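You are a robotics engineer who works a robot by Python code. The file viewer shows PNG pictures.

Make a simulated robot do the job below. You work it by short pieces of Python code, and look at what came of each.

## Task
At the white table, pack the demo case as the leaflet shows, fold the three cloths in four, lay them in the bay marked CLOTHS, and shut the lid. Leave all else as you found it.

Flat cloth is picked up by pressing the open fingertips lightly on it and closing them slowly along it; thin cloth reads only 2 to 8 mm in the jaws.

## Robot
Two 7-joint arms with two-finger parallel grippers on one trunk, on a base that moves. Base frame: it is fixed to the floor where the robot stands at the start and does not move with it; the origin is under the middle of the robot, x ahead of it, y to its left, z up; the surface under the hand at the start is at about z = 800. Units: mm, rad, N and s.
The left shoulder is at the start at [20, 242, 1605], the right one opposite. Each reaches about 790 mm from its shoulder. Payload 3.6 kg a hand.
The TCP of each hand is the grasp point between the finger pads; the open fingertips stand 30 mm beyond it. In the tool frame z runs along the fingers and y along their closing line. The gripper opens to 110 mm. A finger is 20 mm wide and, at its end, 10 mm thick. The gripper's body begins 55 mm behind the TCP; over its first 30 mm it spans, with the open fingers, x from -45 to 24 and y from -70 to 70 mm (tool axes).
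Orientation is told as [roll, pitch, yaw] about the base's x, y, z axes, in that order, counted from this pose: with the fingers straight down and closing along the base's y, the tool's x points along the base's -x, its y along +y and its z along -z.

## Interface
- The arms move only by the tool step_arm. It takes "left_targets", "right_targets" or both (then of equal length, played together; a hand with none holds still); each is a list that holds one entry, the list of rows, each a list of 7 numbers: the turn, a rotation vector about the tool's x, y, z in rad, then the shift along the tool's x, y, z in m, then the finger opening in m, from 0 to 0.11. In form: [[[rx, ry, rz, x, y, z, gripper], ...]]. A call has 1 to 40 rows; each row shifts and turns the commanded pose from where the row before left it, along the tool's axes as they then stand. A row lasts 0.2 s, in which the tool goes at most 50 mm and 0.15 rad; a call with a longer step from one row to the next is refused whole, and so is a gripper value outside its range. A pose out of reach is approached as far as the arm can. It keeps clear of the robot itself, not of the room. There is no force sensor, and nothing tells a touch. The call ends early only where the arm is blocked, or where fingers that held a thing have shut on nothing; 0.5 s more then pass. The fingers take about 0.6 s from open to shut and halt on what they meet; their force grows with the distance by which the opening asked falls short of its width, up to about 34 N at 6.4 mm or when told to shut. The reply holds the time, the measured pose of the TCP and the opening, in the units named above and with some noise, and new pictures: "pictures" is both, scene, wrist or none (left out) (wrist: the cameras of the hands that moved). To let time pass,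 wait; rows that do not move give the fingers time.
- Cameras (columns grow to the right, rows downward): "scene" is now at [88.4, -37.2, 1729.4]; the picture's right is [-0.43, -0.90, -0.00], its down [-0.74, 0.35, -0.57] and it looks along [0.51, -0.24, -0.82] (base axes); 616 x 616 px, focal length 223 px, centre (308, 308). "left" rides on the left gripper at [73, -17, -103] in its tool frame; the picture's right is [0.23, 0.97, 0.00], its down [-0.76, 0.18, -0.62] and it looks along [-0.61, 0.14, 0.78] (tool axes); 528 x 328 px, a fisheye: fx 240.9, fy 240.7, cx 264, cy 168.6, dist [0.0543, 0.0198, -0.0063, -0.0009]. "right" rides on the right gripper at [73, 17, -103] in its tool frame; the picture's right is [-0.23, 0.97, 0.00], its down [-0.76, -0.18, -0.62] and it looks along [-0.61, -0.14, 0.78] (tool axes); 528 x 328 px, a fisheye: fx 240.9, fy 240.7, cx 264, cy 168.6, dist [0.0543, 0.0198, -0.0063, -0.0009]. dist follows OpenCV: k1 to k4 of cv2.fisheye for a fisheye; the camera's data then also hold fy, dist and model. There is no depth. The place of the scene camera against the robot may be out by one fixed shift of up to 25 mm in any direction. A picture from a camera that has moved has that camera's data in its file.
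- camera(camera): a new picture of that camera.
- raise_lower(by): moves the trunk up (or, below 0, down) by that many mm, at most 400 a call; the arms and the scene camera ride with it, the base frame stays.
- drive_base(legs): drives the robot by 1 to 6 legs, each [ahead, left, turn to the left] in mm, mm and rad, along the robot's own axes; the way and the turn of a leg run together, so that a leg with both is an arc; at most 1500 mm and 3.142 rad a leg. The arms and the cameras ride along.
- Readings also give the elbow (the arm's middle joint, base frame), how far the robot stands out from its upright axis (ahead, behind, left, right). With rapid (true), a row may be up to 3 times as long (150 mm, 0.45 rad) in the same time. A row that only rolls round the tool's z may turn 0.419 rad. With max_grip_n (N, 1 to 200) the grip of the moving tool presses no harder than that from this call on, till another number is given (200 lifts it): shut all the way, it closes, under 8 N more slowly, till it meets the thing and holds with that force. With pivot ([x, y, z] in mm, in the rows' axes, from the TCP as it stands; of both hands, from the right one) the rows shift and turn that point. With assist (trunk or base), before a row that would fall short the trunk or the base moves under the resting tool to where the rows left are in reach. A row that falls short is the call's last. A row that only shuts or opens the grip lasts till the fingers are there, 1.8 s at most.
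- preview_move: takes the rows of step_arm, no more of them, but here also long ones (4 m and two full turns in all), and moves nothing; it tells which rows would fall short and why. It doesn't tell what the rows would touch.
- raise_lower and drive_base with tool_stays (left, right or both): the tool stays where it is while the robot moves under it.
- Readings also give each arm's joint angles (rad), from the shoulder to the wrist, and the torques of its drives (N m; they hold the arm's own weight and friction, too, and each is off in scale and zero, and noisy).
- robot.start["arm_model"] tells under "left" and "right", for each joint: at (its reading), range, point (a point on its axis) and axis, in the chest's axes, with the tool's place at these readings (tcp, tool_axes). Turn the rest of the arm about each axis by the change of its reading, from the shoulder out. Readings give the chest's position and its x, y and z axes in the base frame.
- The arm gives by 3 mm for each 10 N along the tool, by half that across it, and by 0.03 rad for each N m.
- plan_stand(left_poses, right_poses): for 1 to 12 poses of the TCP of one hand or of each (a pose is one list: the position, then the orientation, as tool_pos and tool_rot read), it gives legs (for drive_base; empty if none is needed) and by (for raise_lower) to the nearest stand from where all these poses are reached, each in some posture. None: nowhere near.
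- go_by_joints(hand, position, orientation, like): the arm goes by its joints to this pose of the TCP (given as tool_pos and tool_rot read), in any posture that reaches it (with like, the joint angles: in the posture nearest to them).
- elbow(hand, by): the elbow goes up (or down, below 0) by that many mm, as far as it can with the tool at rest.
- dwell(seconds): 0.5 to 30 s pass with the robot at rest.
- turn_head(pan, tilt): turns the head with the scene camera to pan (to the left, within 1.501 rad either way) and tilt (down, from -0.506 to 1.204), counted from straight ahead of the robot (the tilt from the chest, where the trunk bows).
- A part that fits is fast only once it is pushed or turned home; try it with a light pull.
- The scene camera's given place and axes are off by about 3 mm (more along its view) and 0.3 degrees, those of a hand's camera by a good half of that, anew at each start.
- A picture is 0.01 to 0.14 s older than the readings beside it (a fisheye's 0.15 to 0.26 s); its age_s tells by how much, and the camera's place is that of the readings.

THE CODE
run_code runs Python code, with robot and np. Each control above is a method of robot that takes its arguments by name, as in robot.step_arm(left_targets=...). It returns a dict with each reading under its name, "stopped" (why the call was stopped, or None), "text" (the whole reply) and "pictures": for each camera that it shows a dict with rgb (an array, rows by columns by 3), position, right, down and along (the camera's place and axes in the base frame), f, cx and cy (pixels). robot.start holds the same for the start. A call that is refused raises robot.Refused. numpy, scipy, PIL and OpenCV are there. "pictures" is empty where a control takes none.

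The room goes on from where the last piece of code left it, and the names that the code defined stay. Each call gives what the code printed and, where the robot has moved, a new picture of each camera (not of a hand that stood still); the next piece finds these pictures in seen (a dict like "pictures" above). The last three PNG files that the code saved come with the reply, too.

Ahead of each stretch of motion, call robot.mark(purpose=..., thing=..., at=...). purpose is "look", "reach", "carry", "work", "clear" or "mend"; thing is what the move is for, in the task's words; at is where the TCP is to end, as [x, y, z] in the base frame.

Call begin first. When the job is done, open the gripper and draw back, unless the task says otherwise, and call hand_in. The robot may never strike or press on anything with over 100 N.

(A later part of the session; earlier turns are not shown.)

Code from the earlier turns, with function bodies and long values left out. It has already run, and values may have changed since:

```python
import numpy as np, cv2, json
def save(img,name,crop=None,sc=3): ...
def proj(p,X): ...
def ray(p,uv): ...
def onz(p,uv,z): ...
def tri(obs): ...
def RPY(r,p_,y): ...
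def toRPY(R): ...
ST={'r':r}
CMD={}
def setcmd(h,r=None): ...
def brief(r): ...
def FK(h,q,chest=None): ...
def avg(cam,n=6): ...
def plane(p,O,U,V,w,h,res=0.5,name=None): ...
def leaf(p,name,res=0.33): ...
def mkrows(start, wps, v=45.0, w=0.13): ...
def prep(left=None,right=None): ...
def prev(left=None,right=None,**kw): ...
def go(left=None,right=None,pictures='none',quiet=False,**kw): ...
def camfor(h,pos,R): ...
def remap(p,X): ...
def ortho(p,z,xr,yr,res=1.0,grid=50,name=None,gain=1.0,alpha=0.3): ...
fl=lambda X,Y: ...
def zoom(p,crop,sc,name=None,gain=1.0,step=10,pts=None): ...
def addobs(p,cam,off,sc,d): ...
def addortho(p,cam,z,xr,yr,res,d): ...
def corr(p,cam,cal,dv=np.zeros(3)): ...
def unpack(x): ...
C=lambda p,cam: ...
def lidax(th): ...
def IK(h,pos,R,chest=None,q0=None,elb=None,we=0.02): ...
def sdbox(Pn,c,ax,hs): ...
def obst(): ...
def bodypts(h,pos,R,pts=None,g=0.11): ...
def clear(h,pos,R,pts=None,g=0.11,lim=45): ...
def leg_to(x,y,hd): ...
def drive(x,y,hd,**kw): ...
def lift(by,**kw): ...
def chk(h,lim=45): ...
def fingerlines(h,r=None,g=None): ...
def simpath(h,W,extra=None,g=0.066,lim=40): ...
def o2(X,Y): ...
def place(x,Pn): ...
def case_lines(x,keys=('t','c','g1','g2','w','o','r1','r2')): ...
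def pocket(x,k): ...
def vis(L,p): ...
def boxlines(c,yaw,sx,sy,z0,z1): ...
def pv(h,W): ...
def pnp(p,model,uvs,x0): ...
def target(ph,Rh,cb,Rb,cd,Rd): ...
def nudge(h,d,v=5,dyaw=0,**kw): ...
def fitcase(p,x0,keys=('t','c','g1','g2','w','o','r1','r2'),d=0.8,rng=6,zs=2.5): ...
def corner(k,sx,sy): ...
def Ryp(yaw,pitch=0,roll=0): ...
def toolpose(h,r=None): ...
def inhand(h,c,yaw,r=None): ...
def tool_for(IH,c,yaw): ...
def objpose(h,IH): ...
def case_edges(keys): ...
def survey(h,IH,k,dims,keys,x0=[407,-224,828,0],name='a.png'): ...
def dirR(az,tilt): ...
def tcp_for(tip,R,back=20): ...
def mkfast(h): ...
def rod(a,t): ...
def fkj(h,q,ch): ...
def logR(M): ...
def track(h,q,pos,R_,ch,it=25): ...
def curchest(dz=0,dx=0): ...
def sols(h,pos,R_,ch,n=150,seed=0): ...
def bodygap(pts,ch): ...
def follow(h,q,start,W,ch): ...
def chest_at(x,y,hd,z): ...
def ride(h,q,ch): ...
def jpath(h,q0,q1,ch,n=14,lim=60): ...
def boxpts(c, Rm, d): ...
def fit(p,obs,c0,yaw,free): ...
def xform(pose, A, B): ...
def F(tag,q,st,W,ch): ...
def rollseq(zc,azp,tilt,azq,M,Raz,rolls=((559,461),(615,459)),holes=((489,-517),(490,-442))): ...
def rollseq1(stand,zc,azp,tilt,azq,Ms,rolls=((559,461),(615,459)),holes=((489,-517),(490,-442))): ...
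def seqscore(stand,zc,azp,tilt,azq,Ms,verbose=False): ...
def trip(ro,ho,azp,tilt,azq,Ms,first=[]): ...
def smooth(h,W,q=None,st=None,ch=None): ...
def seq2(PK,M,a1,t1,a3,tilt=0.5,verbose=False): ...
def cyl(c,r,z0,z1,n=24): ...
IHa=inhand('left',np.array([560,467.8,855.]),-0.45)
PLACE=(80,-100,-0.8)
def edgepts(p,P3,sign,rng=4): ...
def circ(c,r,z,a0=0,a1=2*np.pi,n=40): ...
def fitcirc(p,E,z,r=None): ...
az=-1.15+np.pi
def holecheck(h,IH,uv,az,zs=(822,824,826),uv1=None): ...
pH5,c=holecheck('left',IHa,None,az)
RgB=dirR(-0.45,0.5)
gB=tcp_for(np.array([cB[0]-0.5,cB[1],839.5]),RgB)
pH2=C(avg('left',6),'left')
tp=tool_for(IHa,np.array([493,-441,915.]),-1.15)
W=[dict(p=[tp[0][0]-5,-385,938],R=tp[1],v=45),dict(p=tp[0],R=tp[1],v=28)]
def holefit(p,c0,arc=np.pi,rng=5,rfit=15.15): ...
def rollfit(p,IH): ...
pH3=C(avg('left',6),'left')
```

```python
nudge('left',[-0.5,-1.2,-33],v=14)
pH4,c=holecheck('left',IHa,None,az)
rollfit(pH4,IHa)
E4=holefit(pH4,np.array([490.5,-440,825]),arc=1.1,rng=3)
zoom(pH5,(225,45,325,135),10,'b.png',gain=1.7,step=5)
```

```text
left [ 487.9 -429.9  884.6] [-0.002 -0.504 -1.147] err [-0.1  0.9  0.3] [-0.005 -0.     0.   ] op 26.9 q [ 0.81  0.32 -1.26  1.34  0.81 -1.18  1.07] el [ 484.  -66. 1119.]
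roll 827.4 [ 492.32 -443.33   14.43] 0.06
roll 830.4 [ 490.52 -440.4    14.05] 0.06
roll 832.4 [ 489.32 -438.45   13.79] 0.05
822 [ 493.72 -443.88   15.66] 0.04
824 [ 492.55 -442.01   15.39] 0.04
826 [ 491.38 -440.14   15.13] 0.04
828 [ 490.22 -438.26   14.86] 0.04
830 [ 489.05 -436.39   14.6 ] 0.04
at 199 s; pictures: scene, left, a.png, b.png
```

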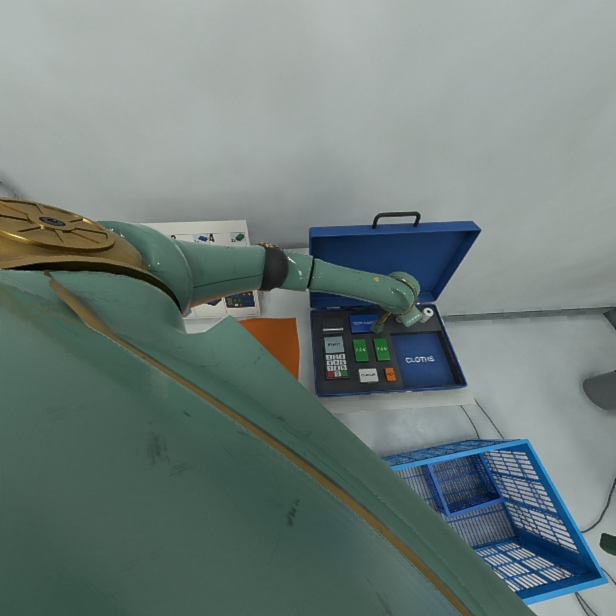

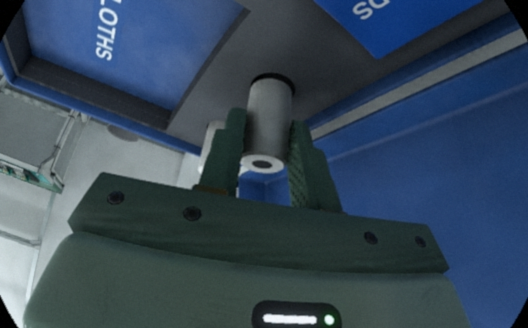

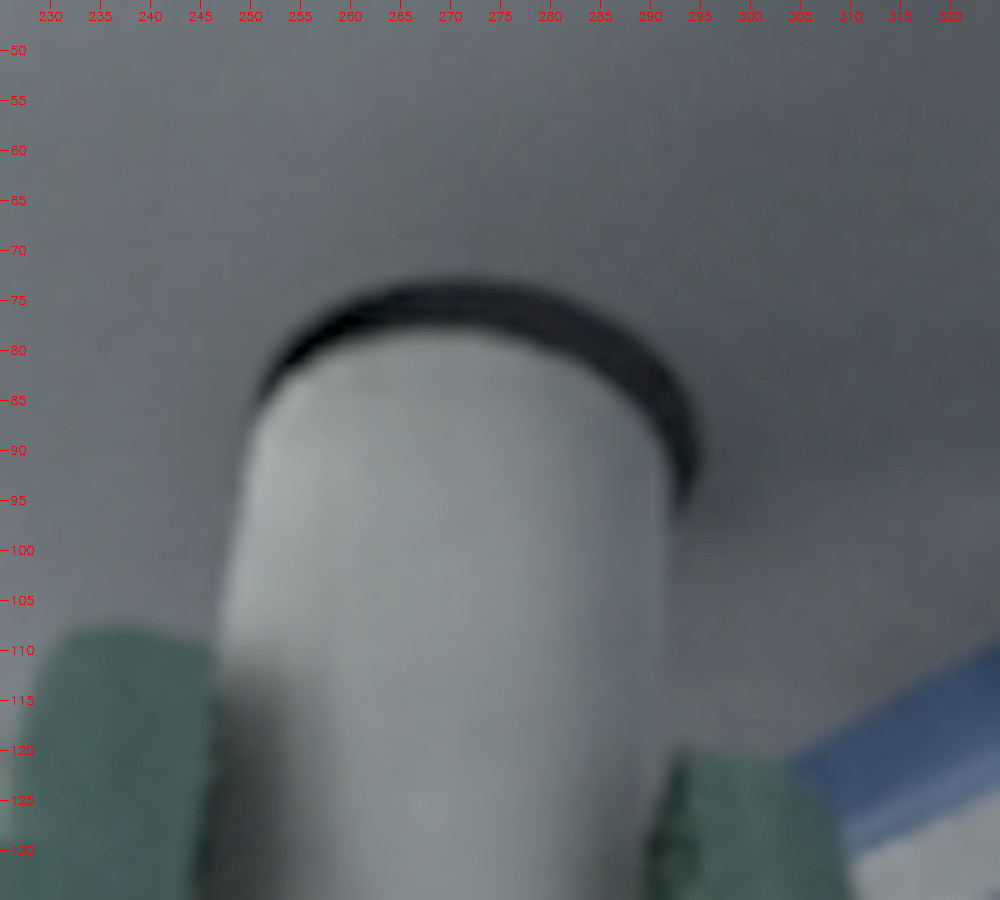

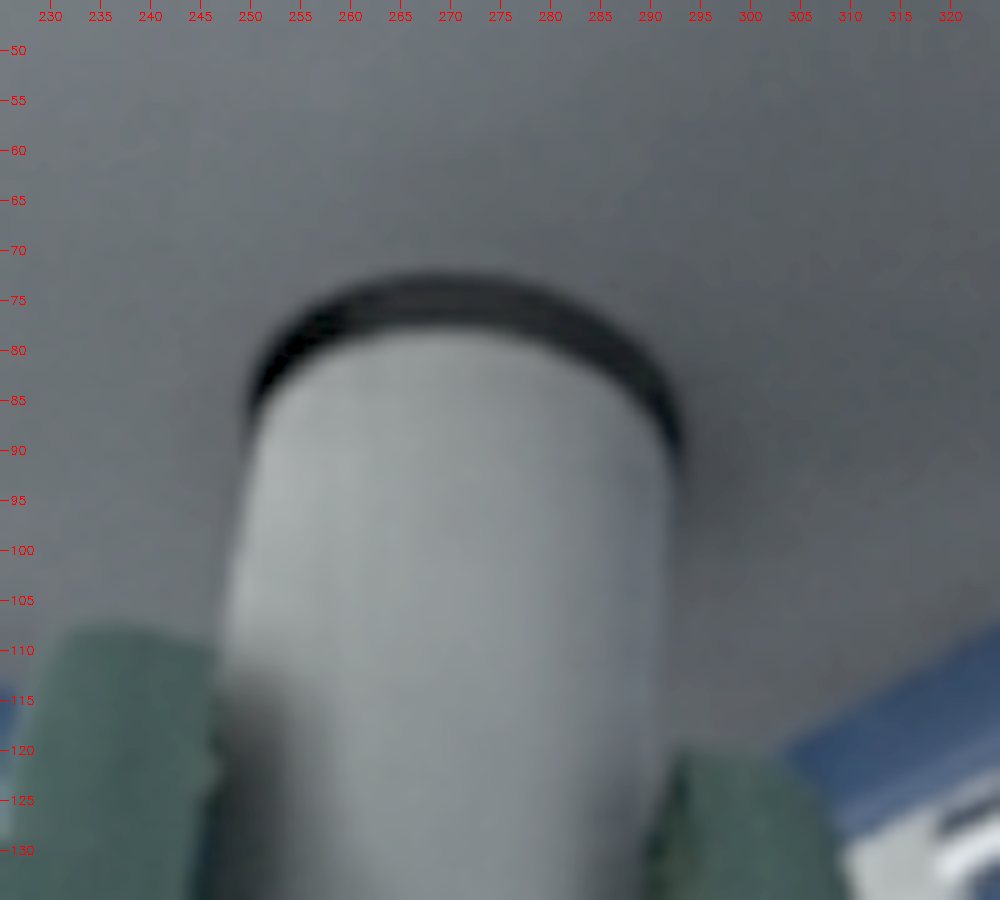

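```python
R_=CMD['left'][1]; p_=CMD['left'][0]
go(left=[dict(p=p_+[0.9,0.3,-1.5],R=R_,n=1),dict(p=p_+[0.9,0.3,-8],R=R_,v=3.5)])
pH6,c=holecheck('left',IHa,None,az)
```

```text
left [ 488.6 -429.6  876.6] [-0.002 -0.503 -1.145] err [-0.3  0.9  0.3] [-0.004 -0.     0.002] op 26.9 q [ 0.8   0.31 -1.26  1.31  0.8  -1.16  1.06] el [ 482.  -67. 1117.]
at 200 s; pictures: scene, left, a.png
```

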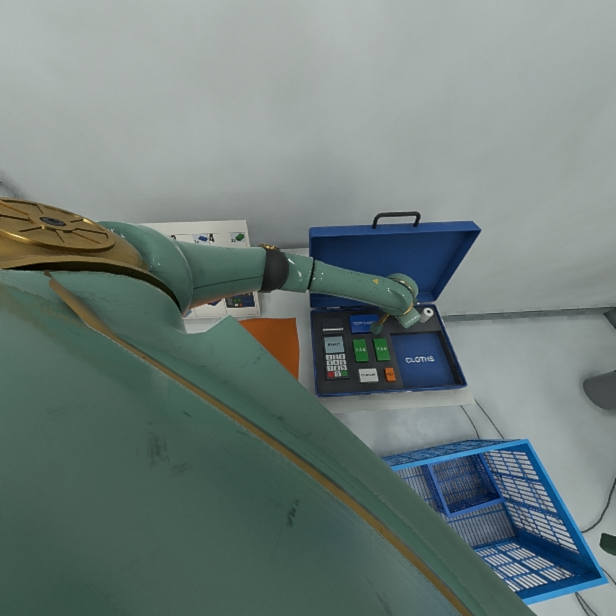

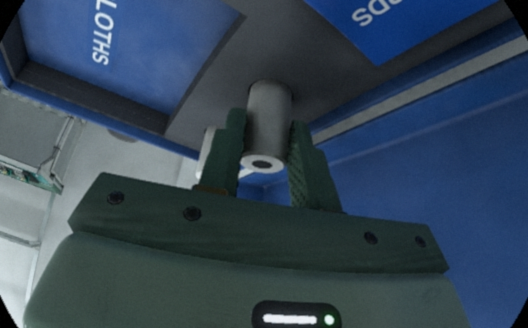

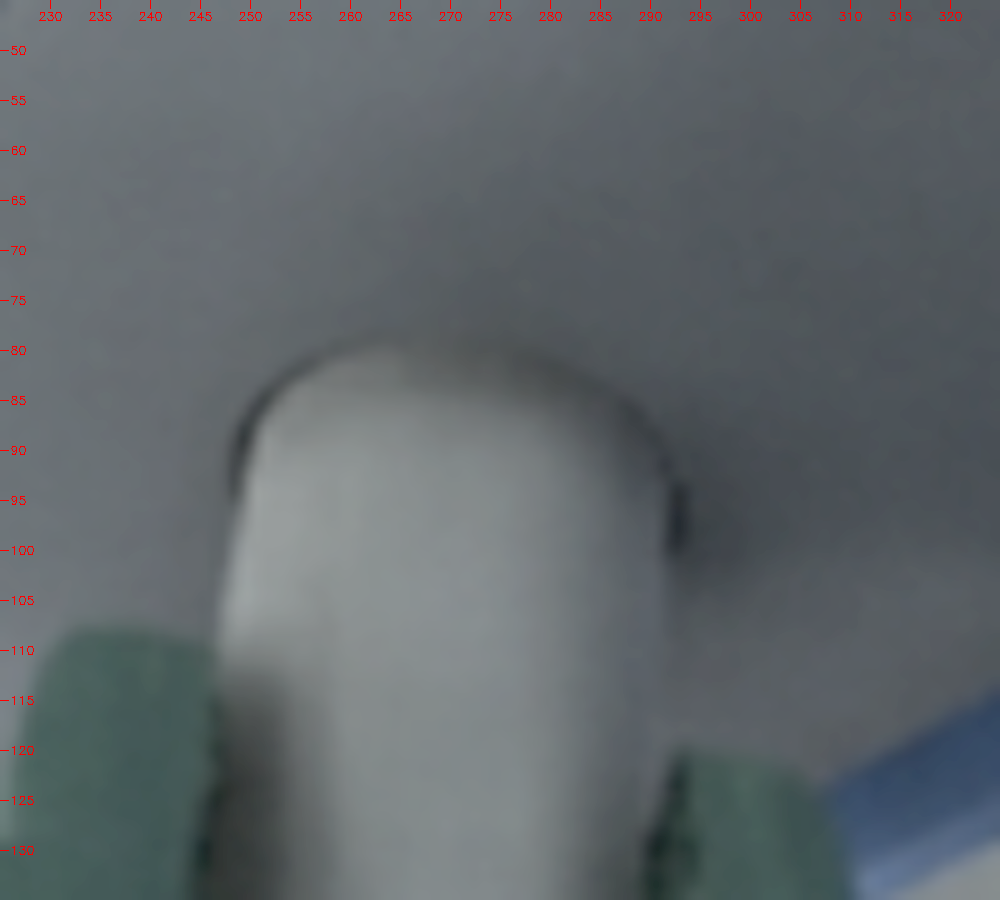

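```python
nudge('left',[0,0,-7],v=4)
pH7,c=holecheck('left',IHa,None,az)
```

```text
left [ 488.3 -429.4  871.7] [ 0.    -0.506 -1.147] err [-0.6  1.1  2.4] [-0.006 -0.003  0.001] op 26.9 q [ 0.8   0.3  -1.27  1.29  0.79 -1.14  1.05] el [ 479.  -68. 1115.]
at 201 s; pictures: scene, left, a.png
```

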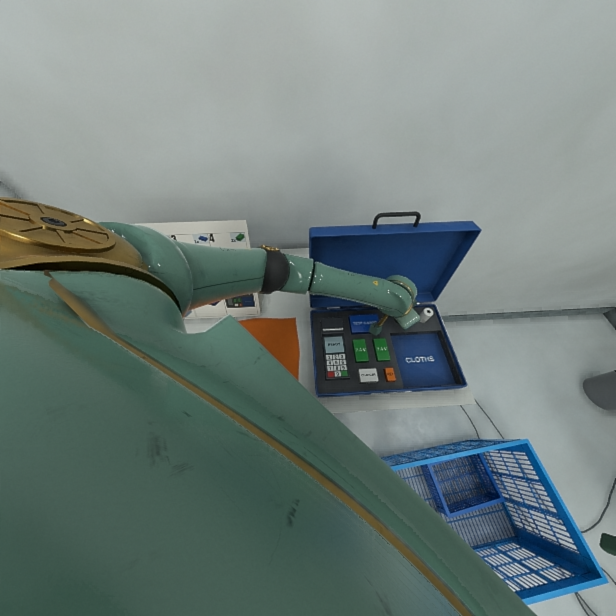

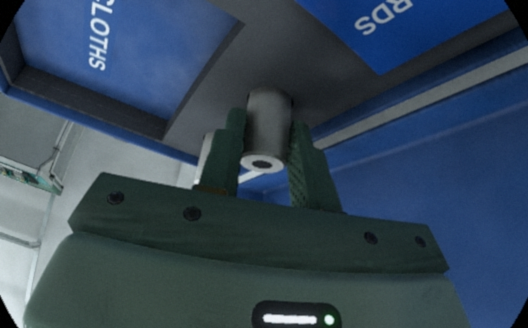

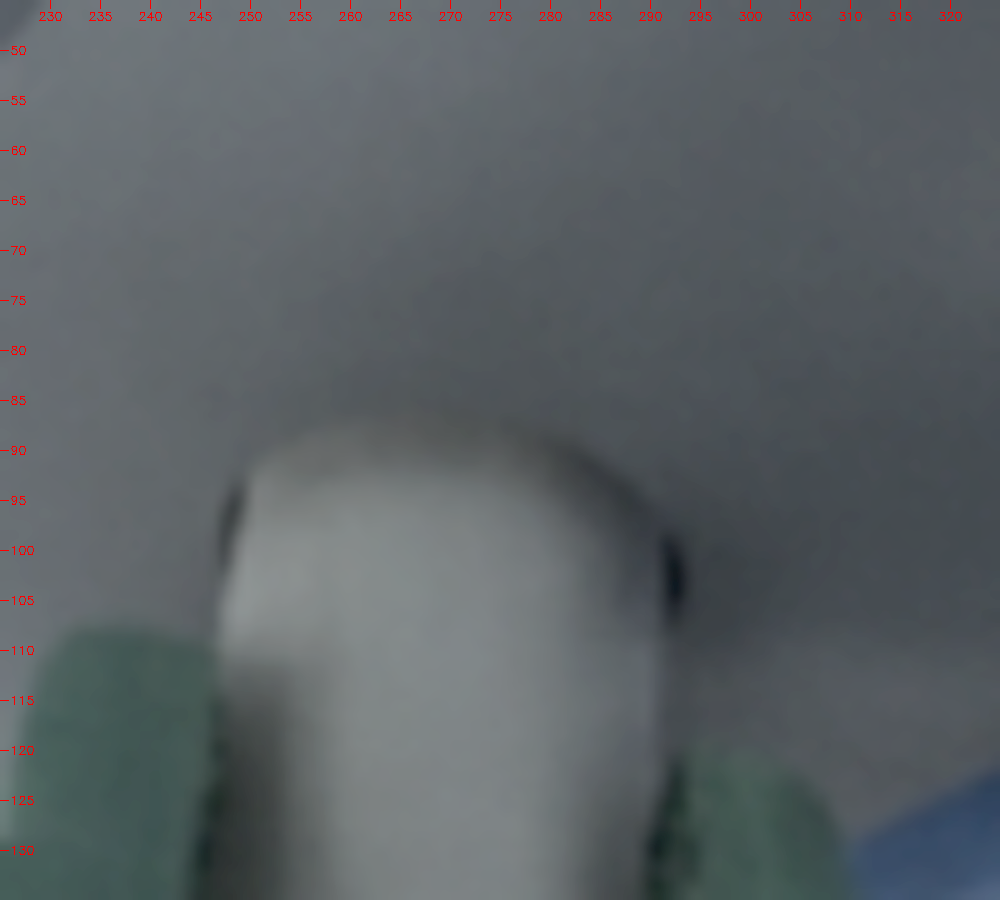

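```python
robot.mark(purpose='clear',thing='paper roll',at=[440,-215,955])
pa,Ra_=CMD['left'][0].copy(),CMD['left'][1].copy()
W=[dict(p=pa+[0,0,2],R=Ra_,g=0.044,n=1),dict(n=1),dict(p=pa-Ra_[:,2]*32+[0,0,15],R=Ra_,v=22),dict(p=[455,-345,950],R=dirR(-1.3,0.4),v=45),dict(p=[430,-215,955],R=Ryp(-2.0,-0.1),v=45,w=0.14)]
print(pv('left',W),smooth('left',W)); simpath('left',W,g=0.044,lim=40)
```

```text
(12, 'every row is in reach') (np.float64(0.19), np.float64(0.38), 0.0, np.float64(3.6), array([ 0.86,  0.84, -1.38,  2.13,  1.45, -1.68,  0.59]), 99)
[ 489. -431.  871.] 0.0 [ 0.8  0.3 -1.3  1.3  0.8 -1.1  1. ] [ 479.  -70. 1116.] [(-3, 'body', 'lid'), (2, 'fing', 'case'), (12, 'fing', 'lid')]
[ 489. -431.  871.] 0.0 [ 0.8  0.3 -1.3  1.3  0.8 -1.1  1. ] [ 479.  -70. 1116.] [(-3, 'body', 'lid'), (2, 'fing', 'case'), (12, 'fing', 'lid')]
[ 486. -424.  892.] 0.0 [ 0.8  0.3 -1.3  1.4  0.8 -1.2  1.1] [ 487.  -60. 1120.] [(4, 'body', 'lid'), (18, 'fing', 'lid'), (23, 'fing', 'case')]
[ 483. -417.  912.] 0.0 [ 0.8  0.4 -1.2  1.5  0.9 -1.3  1.1] [ 495.  -52. 1124.] [(11, 'body', 'lid'), (25, 'fing', 'lid')]
[ 469. -381.  931.] 0.0 [ 0.8  0.5 -1.3  1.7  1.  -1.4  1.1] [ 512.  -24. 1131.] [(25, 'body', 'lid')]
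[ 455. -345.  950.] 0.0 [ 0.8  0.6 -1.3  1.9  1.1 -1.5  1.1] [ 527.    0. 1142.] []
[ 451. -323.  951.] 0.0 [ 0.8  0.6 -1.3  1.9  1.2 -1.5  1. ] [ 534.   13. 1149.] []
[ 447. -302.  952.] 0.0 [ 0.8  0.7 -1.3  2.   1.2 -1.5  0.9] [ 541.   25. 1156.] []
[ 442. -280.  952.] 0.0 [ 0.8  0.7 -1.3  2.   1.3 -1.6  0.8] [ 546.   36. 1164.] []
[ 438. -258.  953.] 0.0 [ 0.9  0.8 -1.3  2.   1.3 -1.6  0.8] [ 550.   46. 1170.] []
[ 434. -237.  954.] 0.0 [ 0.9  0.8 -1.4  2.1  1.4 -1.6  0.7] [ 554.   55. 1177.] []
[ 430. -215.  955.] 0.0 [ 0.9  0.8 -1.4  2.1  1.5 -1.7  0.6] [ 556.   64. 1182.] []
at 201 s; pictures: scene
```

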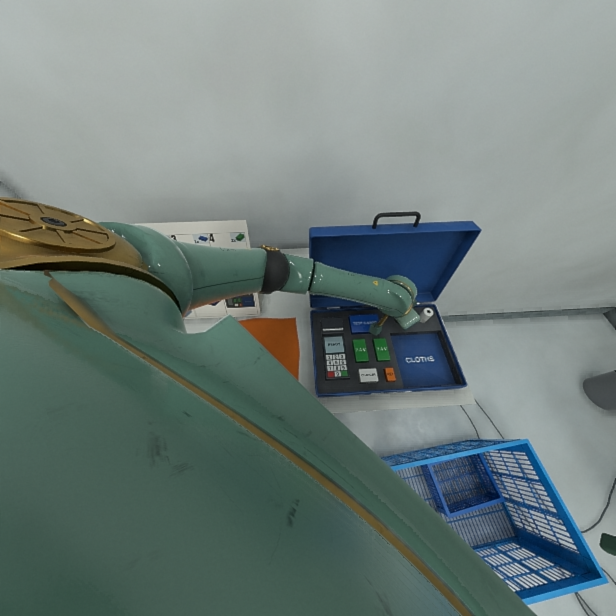

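```python
go(left=W)
robot.mark(purpose='reach',thing='orange cloth',at=[402,123,830])
CST=(60,-40,0.0)
drive(*CST)
r=robot.turn_head(pan=0.1,tilt=1.0); ST['r']=r
pS=C(avg('scene',4),'scene')
zoom(pS,(0,100,616,616),2,'a.png',step=50)
```

```text
left [ 430.5 -214.1  955. ] [ 0.    -0.103 -1.999] err [0.5 0.9 0. ] [-0.003  0.001  0.001] op 43.7 q [ 0.87  0.85 -1.39  2.13  1.45 -1.67  0.58] el [ 556.   66. 1182.]
leg [-43.15  46.78   0.82] base [59.3, -42.5, 0.012] [380.0, 320.0, 520.0, 620.0] chest [79.1, -40.0, 1334.6]
left [383.2 136.1 954.7] [-0.002 -0.103 -1.173] op 43.7 q [ 0.87  0.85 -1.39  2.13  1.45 -1.67  0.59] el [ 264.  419. 1182.]
right [ 349.5 -427.2 1068.5] [0.007 0.004 0.002] op 109.9 q [ 0.46  1.62 -0.73  2.3   1.85 -1.55  1.19] el [ 126. -593. 1340.]
stopped: None t 206.2
at 208 s; pictures: scene, right, left, a.png
```

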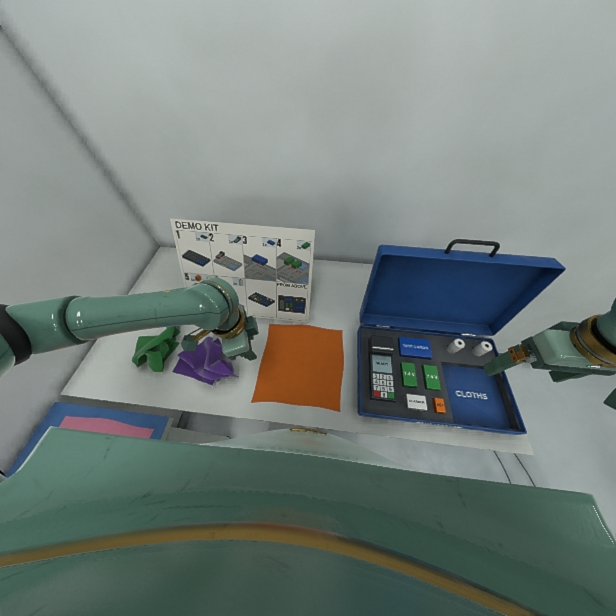

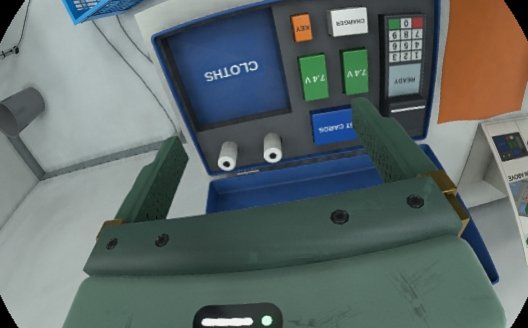

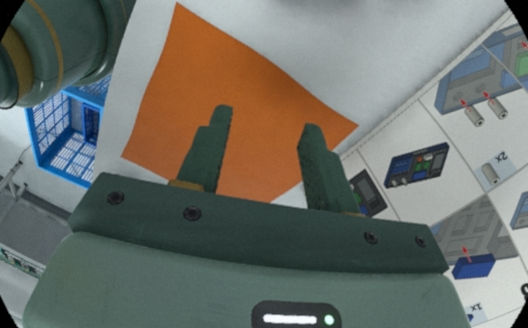

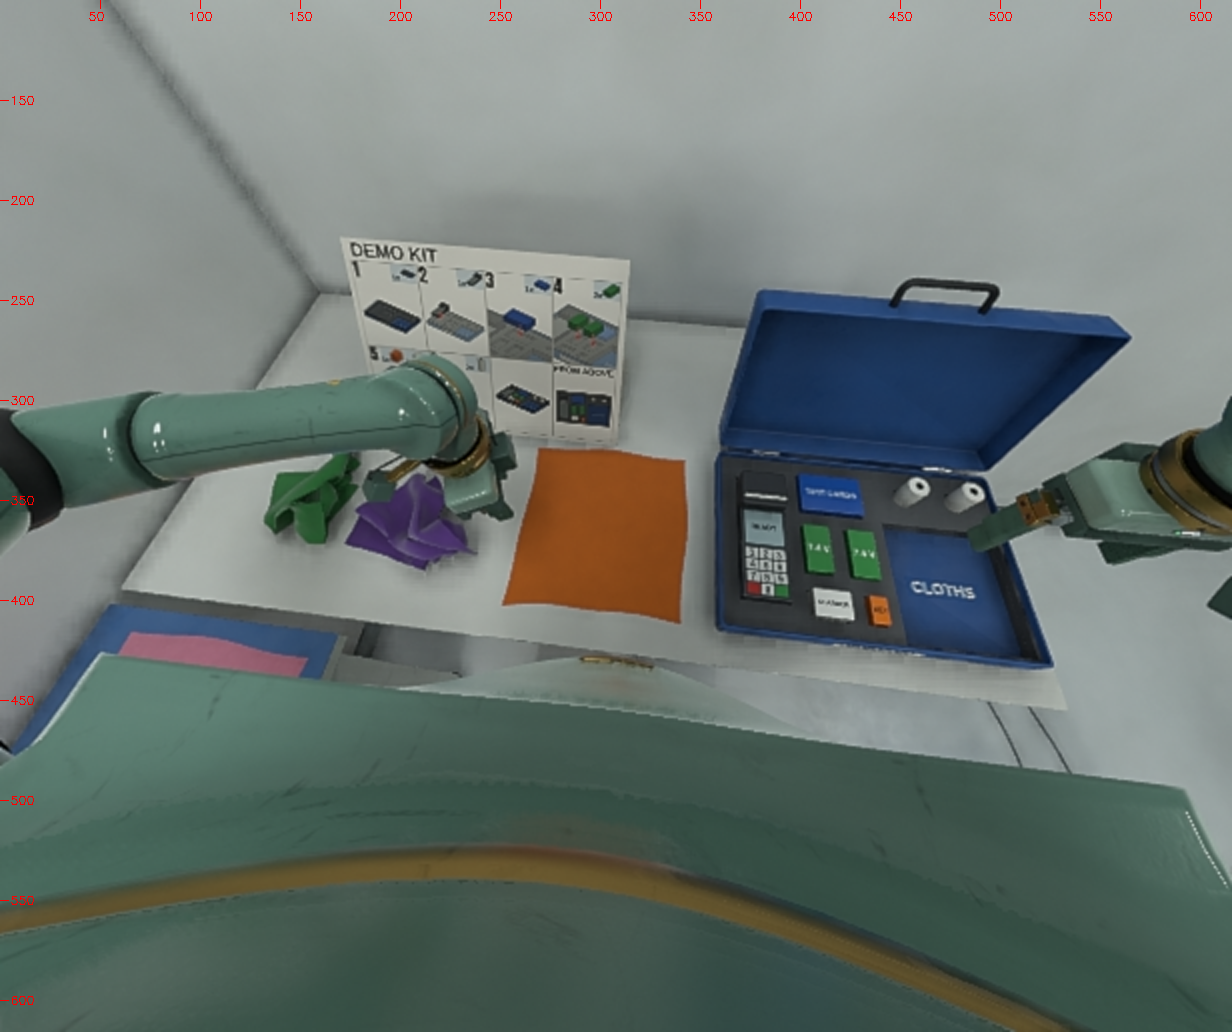

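```python
pL=C(avg('left',4),'left')
ortho(pS,801,(220,580),(-180,600),res=0.6,grid=50,name='a.png',gain=1.3)
ortho(pL,801,(240,570),(-160,180),res=0.5,grid=20,name='b.png',gain=1.2)
print([onz(pL,u,801).round(1) for u in ((177,1.5),(358,125),(121,156))])
print([onz(pS,u,801).round(1) for u in ((251,402.5),(269,323.7),(340.5,411.5),(342.5,330.2))])
```

```text
[array([271.1, 137.1, 801. ]), array([519. , 138.7, 801. ]), array([ 275.9, -108.2,  801. ])]
[array([274.7, 133.5, 801. ]), array([525.3, 134.2, 801. ]), array([ 278.7, -114.6,  801. ]), array([ 527.5, -113.7,  801. ])]
at 208 s; pictures: a.png, b.png
```

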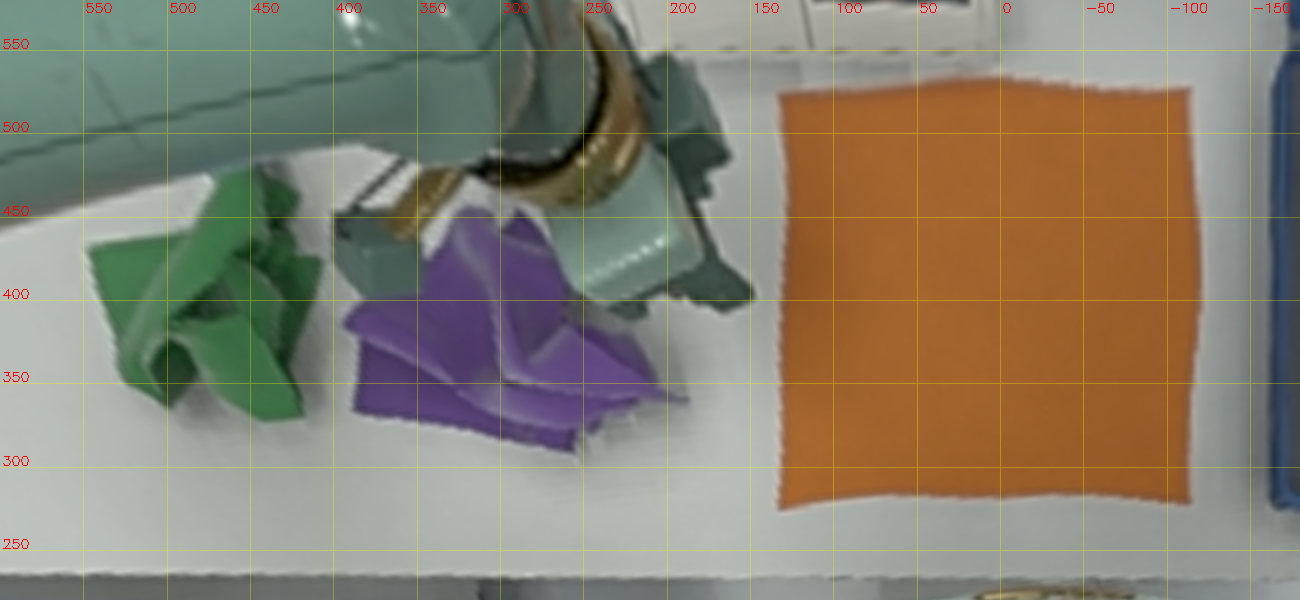

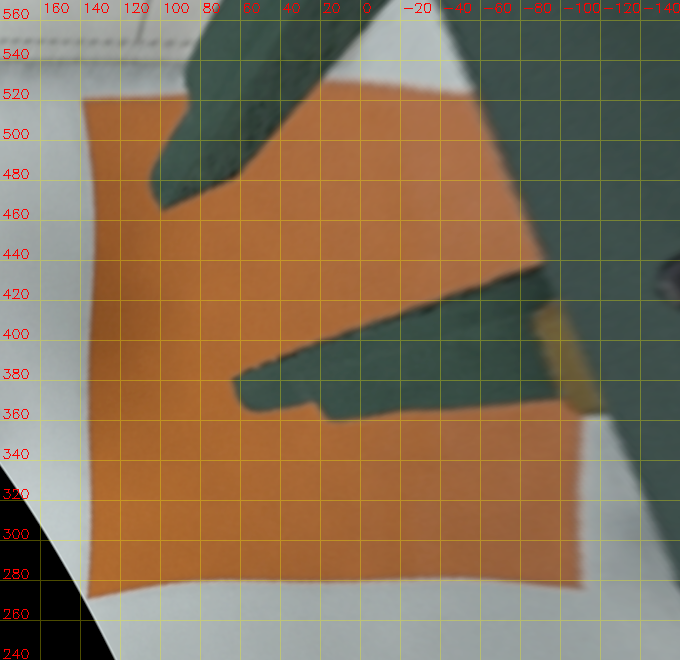

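```python
RL=Ryp(-np.pi/2); RR=Ryp(np.pi/2)
WL=[dict(p=[399,120,900],R=RL,g=0.036,n=11),dict(p=[399,118,860],R=RL,n=2)]
WR=[dict(p=[390,-130,940],R=Ryp(1.3),g=0.036,n=9),dict(p=[399,-97,890],R=RR,n=2),dict(p=[399,-95,860],R=RR,n=2)]
ext=lambda y,R:[dict(p=[399,y,826],R=R),dict(p=[450,y,980],R=R),dict(p=[300,y,835],R=R)]
print(pv('left',WL+ext(118,RL)),smooth('left',WL+ext(118,RL)))
print(pv('right',WR+ext(-95,RR)),smooth('right',WR+ext(-95,RR)))
simpath('right',WR+ext(-95,RR),g=0.036,lim=40)
```

```text
(23, 'every row is in reach') (np.float64(0.13), np.float64(0.4), 0.1, np.float64(5.3), array([ 0.62,  0.71, -1.57,  1.98,  1.07, -1.58,  0.28]), 52)
(23, 'every row is in reach') (np.float64(0.22), np.float64(0.18), 0.0, np.float64(10.0), array([ 0.33,  0.36, -1.23,  1.83,  1.02, -1.93,  0.3 ]), 15)
[ 354. -394. 1054.] 0.0 [ 0.5  1.5 -0.7  2.3  1.8 -1.7  1.2] [ 146. -589. 1297.] []
[ 358. -361. 1040.] 0.0 [ 0.5  1.3 -0.8  2.3  1.8 -1.8  1.2] [ 168. -578. 1257.] []
[ 363. -328. 1026.] 0.0 [ 0.6  1.2 -0.9  2.3  1.8 -1.9  1.2] [ 190. -560. 1223.] []
[ 368. -295. 1011.] 0.0 [ 0.6  1.  -0.9  2.3  1.7 -2.   1.2] [ 211. -539. 1193.] []
[ 372. -262.  997.] 0.0 [ 0.6  0.9 -1.   2.3  1.7 -2.1  1.1] [ 230. -514. 1168.] []
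[ 376. -229.  983.] 0.0 [ 0.6  0.8 -1.   2.2  1.7 -2.1  1.1] [ 247. -487. 1147.] []
[ 381. -196.  969.] 0.0 [ 0.6  0.7 -1.1  2.1  1.6 -2.2  1. ] [ 260. -457. 1129.] []
[ 386. -163.  954.] 0.0 [ 0.7  0.6 -1.1  2.1  1.6 -2.2  0.8] [ 271. -427. 1114.] []
[ 390. -130.  940.] 0.0 [ 0.7  0.5 -1.2  2.   1.5 -2.2  0.7] [ 279. -396. 1103.] []
[ 394. -114.  915.] 0.0 [ 0.6  0.4 -1.2  1.9  1.4 -2.1  0.5] [ 278. -378. 1094.] []
[399. -97. 890.] 0.0 [ 0.6  0.3 -1.2  1.7  1.3 -2.   0.3] [ 278. -360. 1087.] []
[399. -96. 875.] 0.0 [ 0.6  0.3 -1.2  1.7  1.3 -1.9  0.2] [ 274. -357. 1084.] []
[399. -95. 860.] 0.0 [ 0.6  0.3 -1.2  1.6  1.2 -1.9  0.2] [ 271. -353. 1080.] [(30, 'fing', 'table')]
[399. -95. 826.] 0.0 [ 0.6  0.3 -1.3  1.5  1.1 -1.7  0.1] [ 265. -345. 1074.] [(-4, 'fing', 'table')]
[412. -95. 864.] 0.0 [ 0.6  0.3 -1.2  1.6  1.3 -1.9  0.2] [ 279. -350. 1085.] [(34, 'fing', 'table')]
[424. -95. 903.] 0.0 [ 0.7  0.3 -1.2  1.7  1.4 -2.   0.3] [ 296. -354. 1099.] []
[437. -95. 942.] 0.0 [ 0.8  0.3 -1.2  1.7  1.5 -2.1  0.3] [ 314. -357. 1117.] []
[450. -95. 980.] 0.0 [ 0.9  0.3 -1.2  1.8  1.7 -2.2  0.4] [ 334. -358. 1139.] []
[420. -95. 951.] 0.0 [ 0.8  0.4 -1.2  1.8  1.6 -2.1  0.4] [ 315. -364. 1120.] []
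[390. -95. 922.] 0.0 [ 0.7  0.4 -1.3  1.8  1.4 -2.1  0.4] [ 295. -368. 1103.] []
[360. -95. 893.] 0.0 [ 0.6  0.4 -1.3  1.9  1.3 -2.   0.4] [ 274. -371. 1088.] []
[330. -95. 864.] 0.0 [ 0.6  0.4 -1.4  1.9  1.2 -1.9  0.4] [ 254. -373. 1076.] [(34, 'fing', 'table')]
[300. -95. 835.] 0.0 [ 0.5  0.4 -1.4  1.8  1.1 -1.8  0.4] [ 235. -374. 1066.] [(5, 'fing', 'table')]
at 208 s; pictures: scene
```

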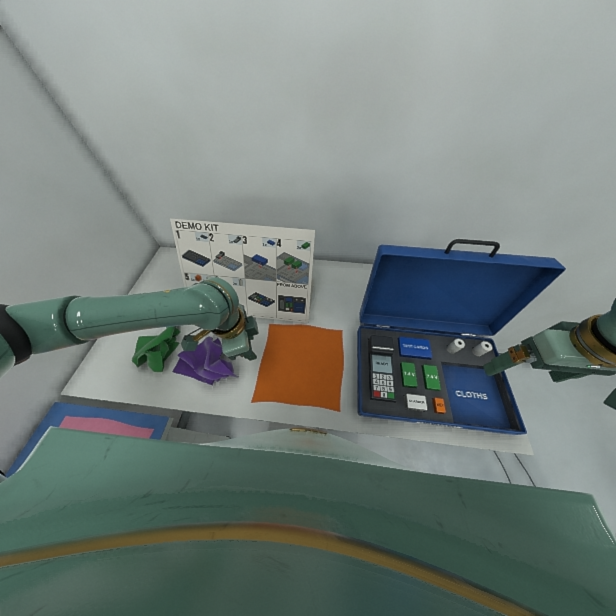

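```python
go(left=WL,right=WR,max_grip_n=200)
pL=C(avg('left',4),'left'); pR=C(avg('right',4),'right')
ortho(pL,801,(240,570),(-160,180),res=0.5,grid=20,name='a.png',gain=1.2)
ortho(pR,801,(240,570),(-160,180),res=0.5,grid=20,name='b.png',gain=1.2)
```

```text
left [400.  117.7 859.6] [-0.003  0.002 -1.567] err [ 1.  -0.3 -0.4] [0.002 0.003 0.004] op 34.7 q [ 0.79  0.63 -1.48  1.78  1.3  -1.59  0.1 ] el [ 279.  365. 1138.]
right [399.5 -95.1 860.1] [ 0.003 -0.002  1.571] err [ 0.5 -0.1  0.1] [0.002 0.003 0.   ] op 36.1 q [ 0.57  0.31 -1.18  1.65  1.22 -1.91  0.18] el [ 264. -350. 1074.]
at 211 s; pictures: scene, right, left, a.png, b.png
```

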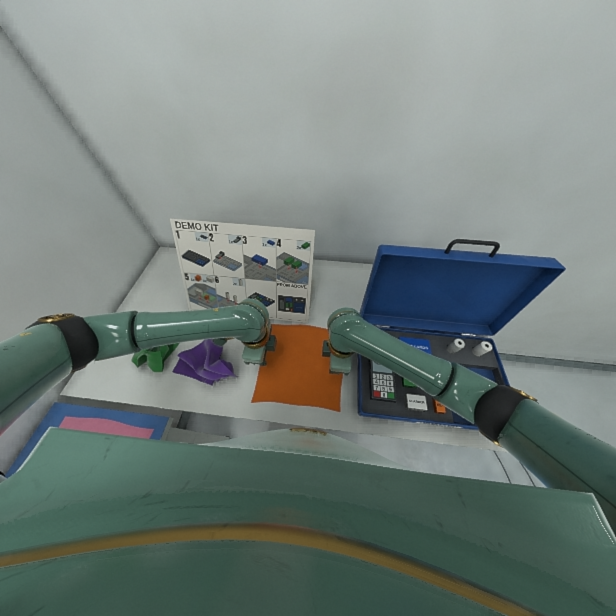

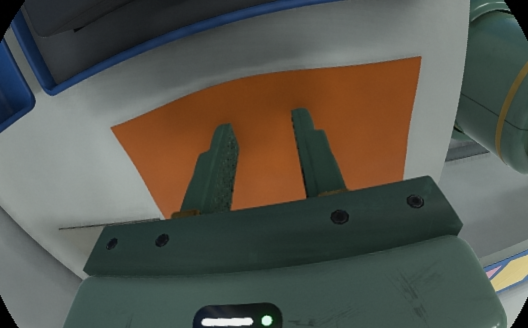

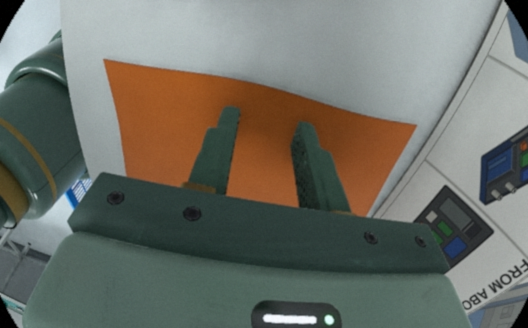

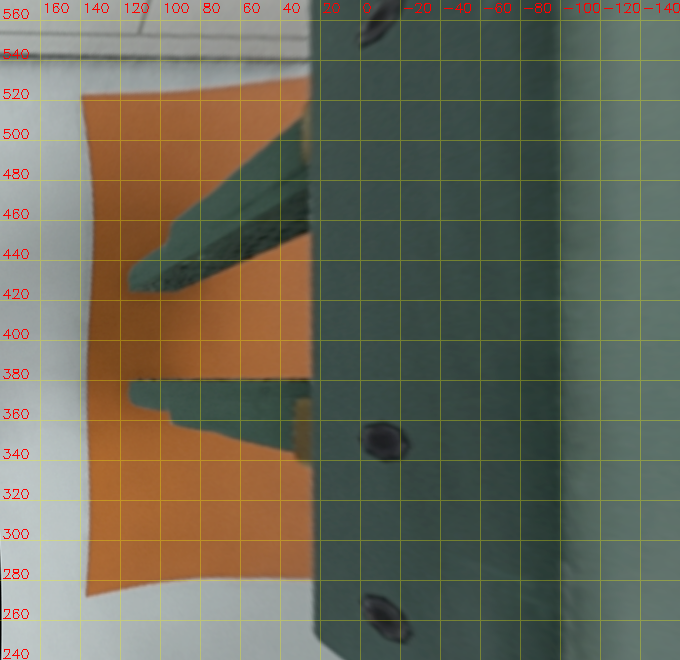

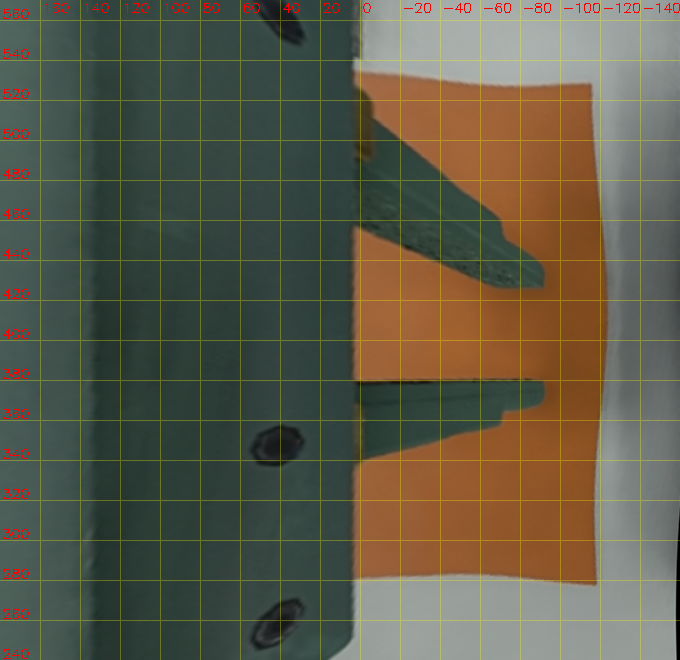

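```python
go(left=[dict(p=[398.5,118,838],R=RL,n=2),dict(p=[398.5,118,829],R=RL,n=3)],right=[dict(p=[403,-102,838],R=RR,n=2),dict(p=[403,-102,829],R=RR,n=3)])
print(ST['r']['left_joint torques'],ST['r']['right_joint torques'])
```

```text
left [399.  118.6 830.6] [-0.002  0.003 -1.567] err [0.5 0.6 1.6] [0.003 0.002 0.004] op 34.7 q [ 0.75  0.6  -1.48  1.68  1.24 -1.51  0.04] el [ 274.  356. 1127.]
right [ 403.5 -101.9  830.2] [ 0.002 -0.003  1.569] err [0.5 0.1 1.2] [ 0.003  0.002 -0.002] op 36.1 q [ 0.55  0.31 -1.19  1.55  1.13 -1.78  0.08] el [ 258. -348. 1071.]
[10.9, 1.12, 3.54, 3.85, 0.1, 0.03, -0.05] [9.07, -0.71, 2.79, 2.83, -0.16, -0.23, 0.05]
at 212 s; pictures: scene, right, left
```

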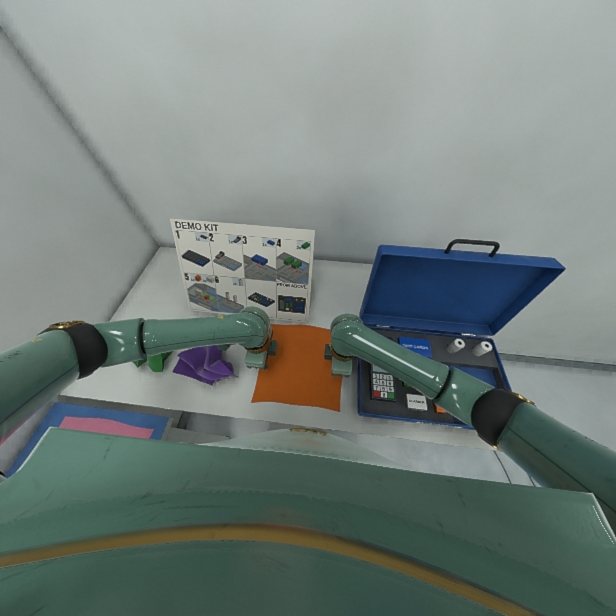

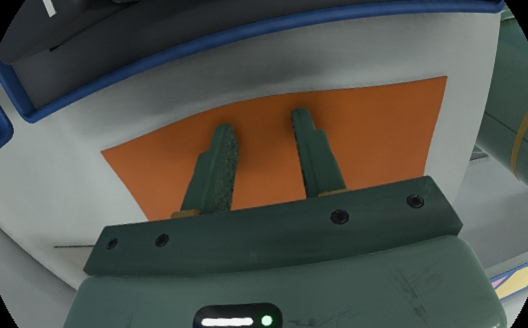

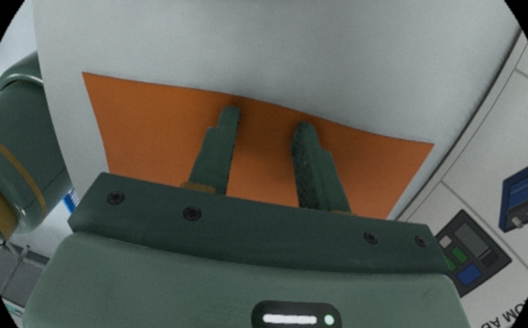

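```python
robot.mark(purpose='work',thing='orange cloth',at=[490,118,836])
def closing(p,R,g0,dz=0,step=0.004):
    W=[];g=g0
    while g-step>0.0115:
        g-=step; W.append(dict(p=np.array(p,float)+[0,0,dz],R=R,g=g,n=1))
    W+= [dict(g=0.006,n=1),dict(g=0.0,n=1),dict(n=1)]
    return W
go(left=closing([398.5,118,828.3],RL,0.036),right=closing([403,-102,828],RR,0.036))
pL=C(avg('left',4),'left'); pR=C(avg('right',4),'right')
zoom(pL,(160,50,380,220),4,'a.png',gain=1.5,step=20)
zoom(pR,(160,50,380,220),4,'b.png',gain=1.5,step=20)
```

```text
left [398.7 117.2 830.3] [ 0.005  0.003 -1.572] err [ 0.2 -0.8  2. ] [ 0.003 -0.005 -0.001] op 2.3 q [ 0.75  0.6  -1.48  1.69  1.23 -1.51  0.04] el [ 274.  356. 1126.]
right [ 403.  -101.5  830.1] [-0.003  0.     1.572] err [0.  0.5 2.1] [ 0.    -0.003  0.001] op 2.3 q [ 0.55  0.3  -1.2   1.55  1.13 -1.78  0.08] el [ 258. -347. 1070.]
at 215 s; pictures: scene, right, left, a.png, b.png
```

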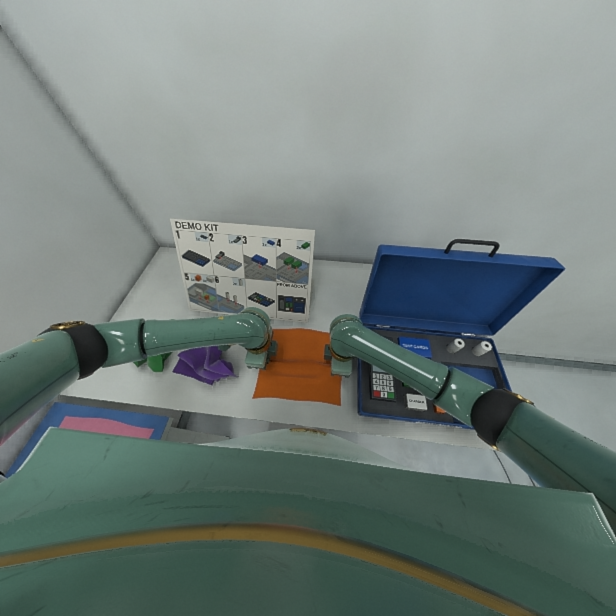

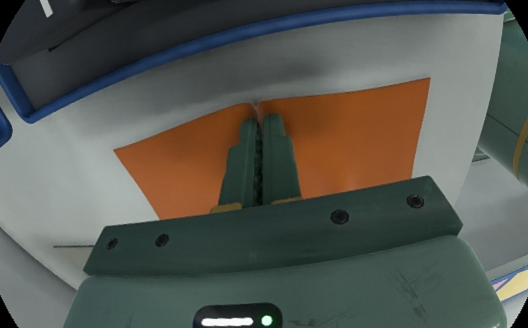

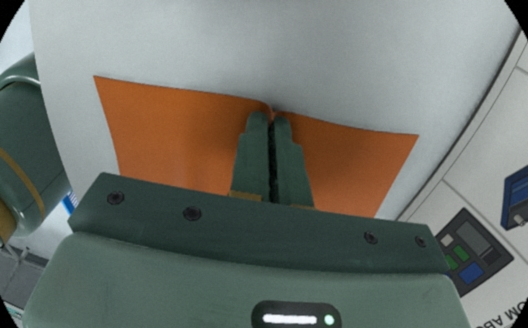

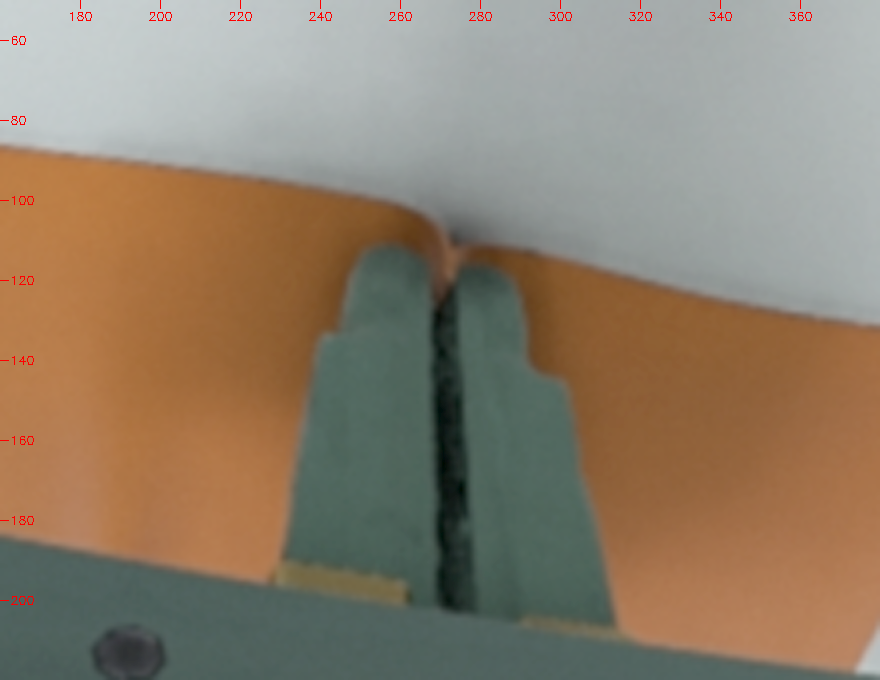

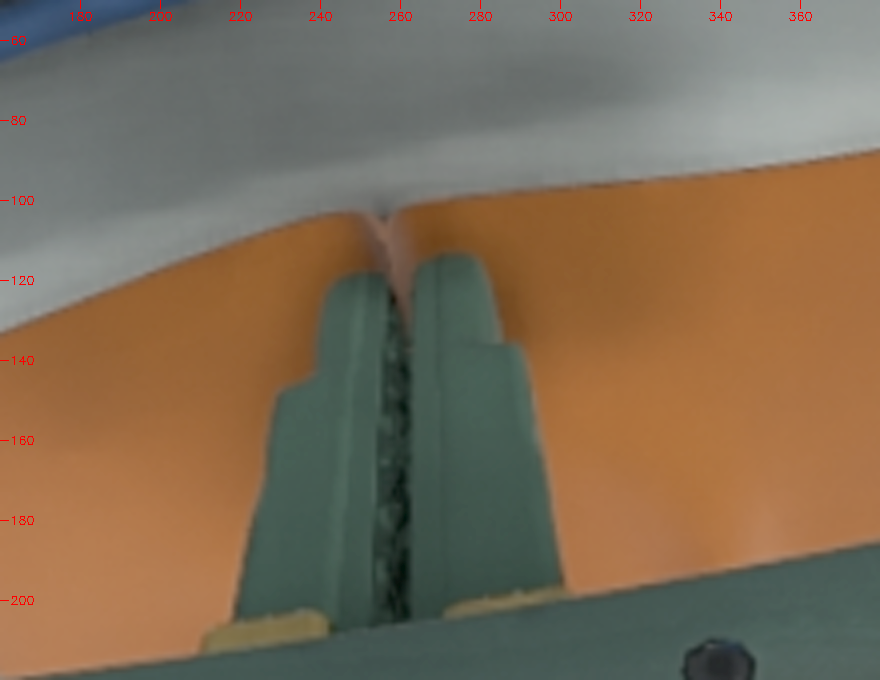

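```python
go(left=[dict(p=[396,117.5,860],R=RL,n=2),dict(p=[360,117.5,965],R=RL,n=4)],right=[dict(p=[399,-101.5,860],R=RR,n=2),dict(p=[360,-101.5,965],R=RR,n=4)])
pS=C(avg('scene',3),'scene')
zoom(pS,(200,270,420,450),4,'a.png',gain=1.3,step=20)
```

```text
left [359.9 117.6 965.5] [-0.002  0.    -1.569] err [-0.1  0.1  0.5] [-0.     0.002  0.002] op 2.3 q [ 0.95  0.75 -1.48  2.18  1.55 -1.87  0.43] el [ 289.  397. 1182.]
right [ 360.  -101.9  965.4] [0.002 0.002 1.569] err [ 0.  -0.4  0.4] [-0.002  0.002 -0.002] op 2.3 q [ 0.69  0.4  -1.22  2.05  1.62 -2.33  0.68] el [ 288. -377. 1101.]
at 217 s; pictures: scene, right, left, a.png
```

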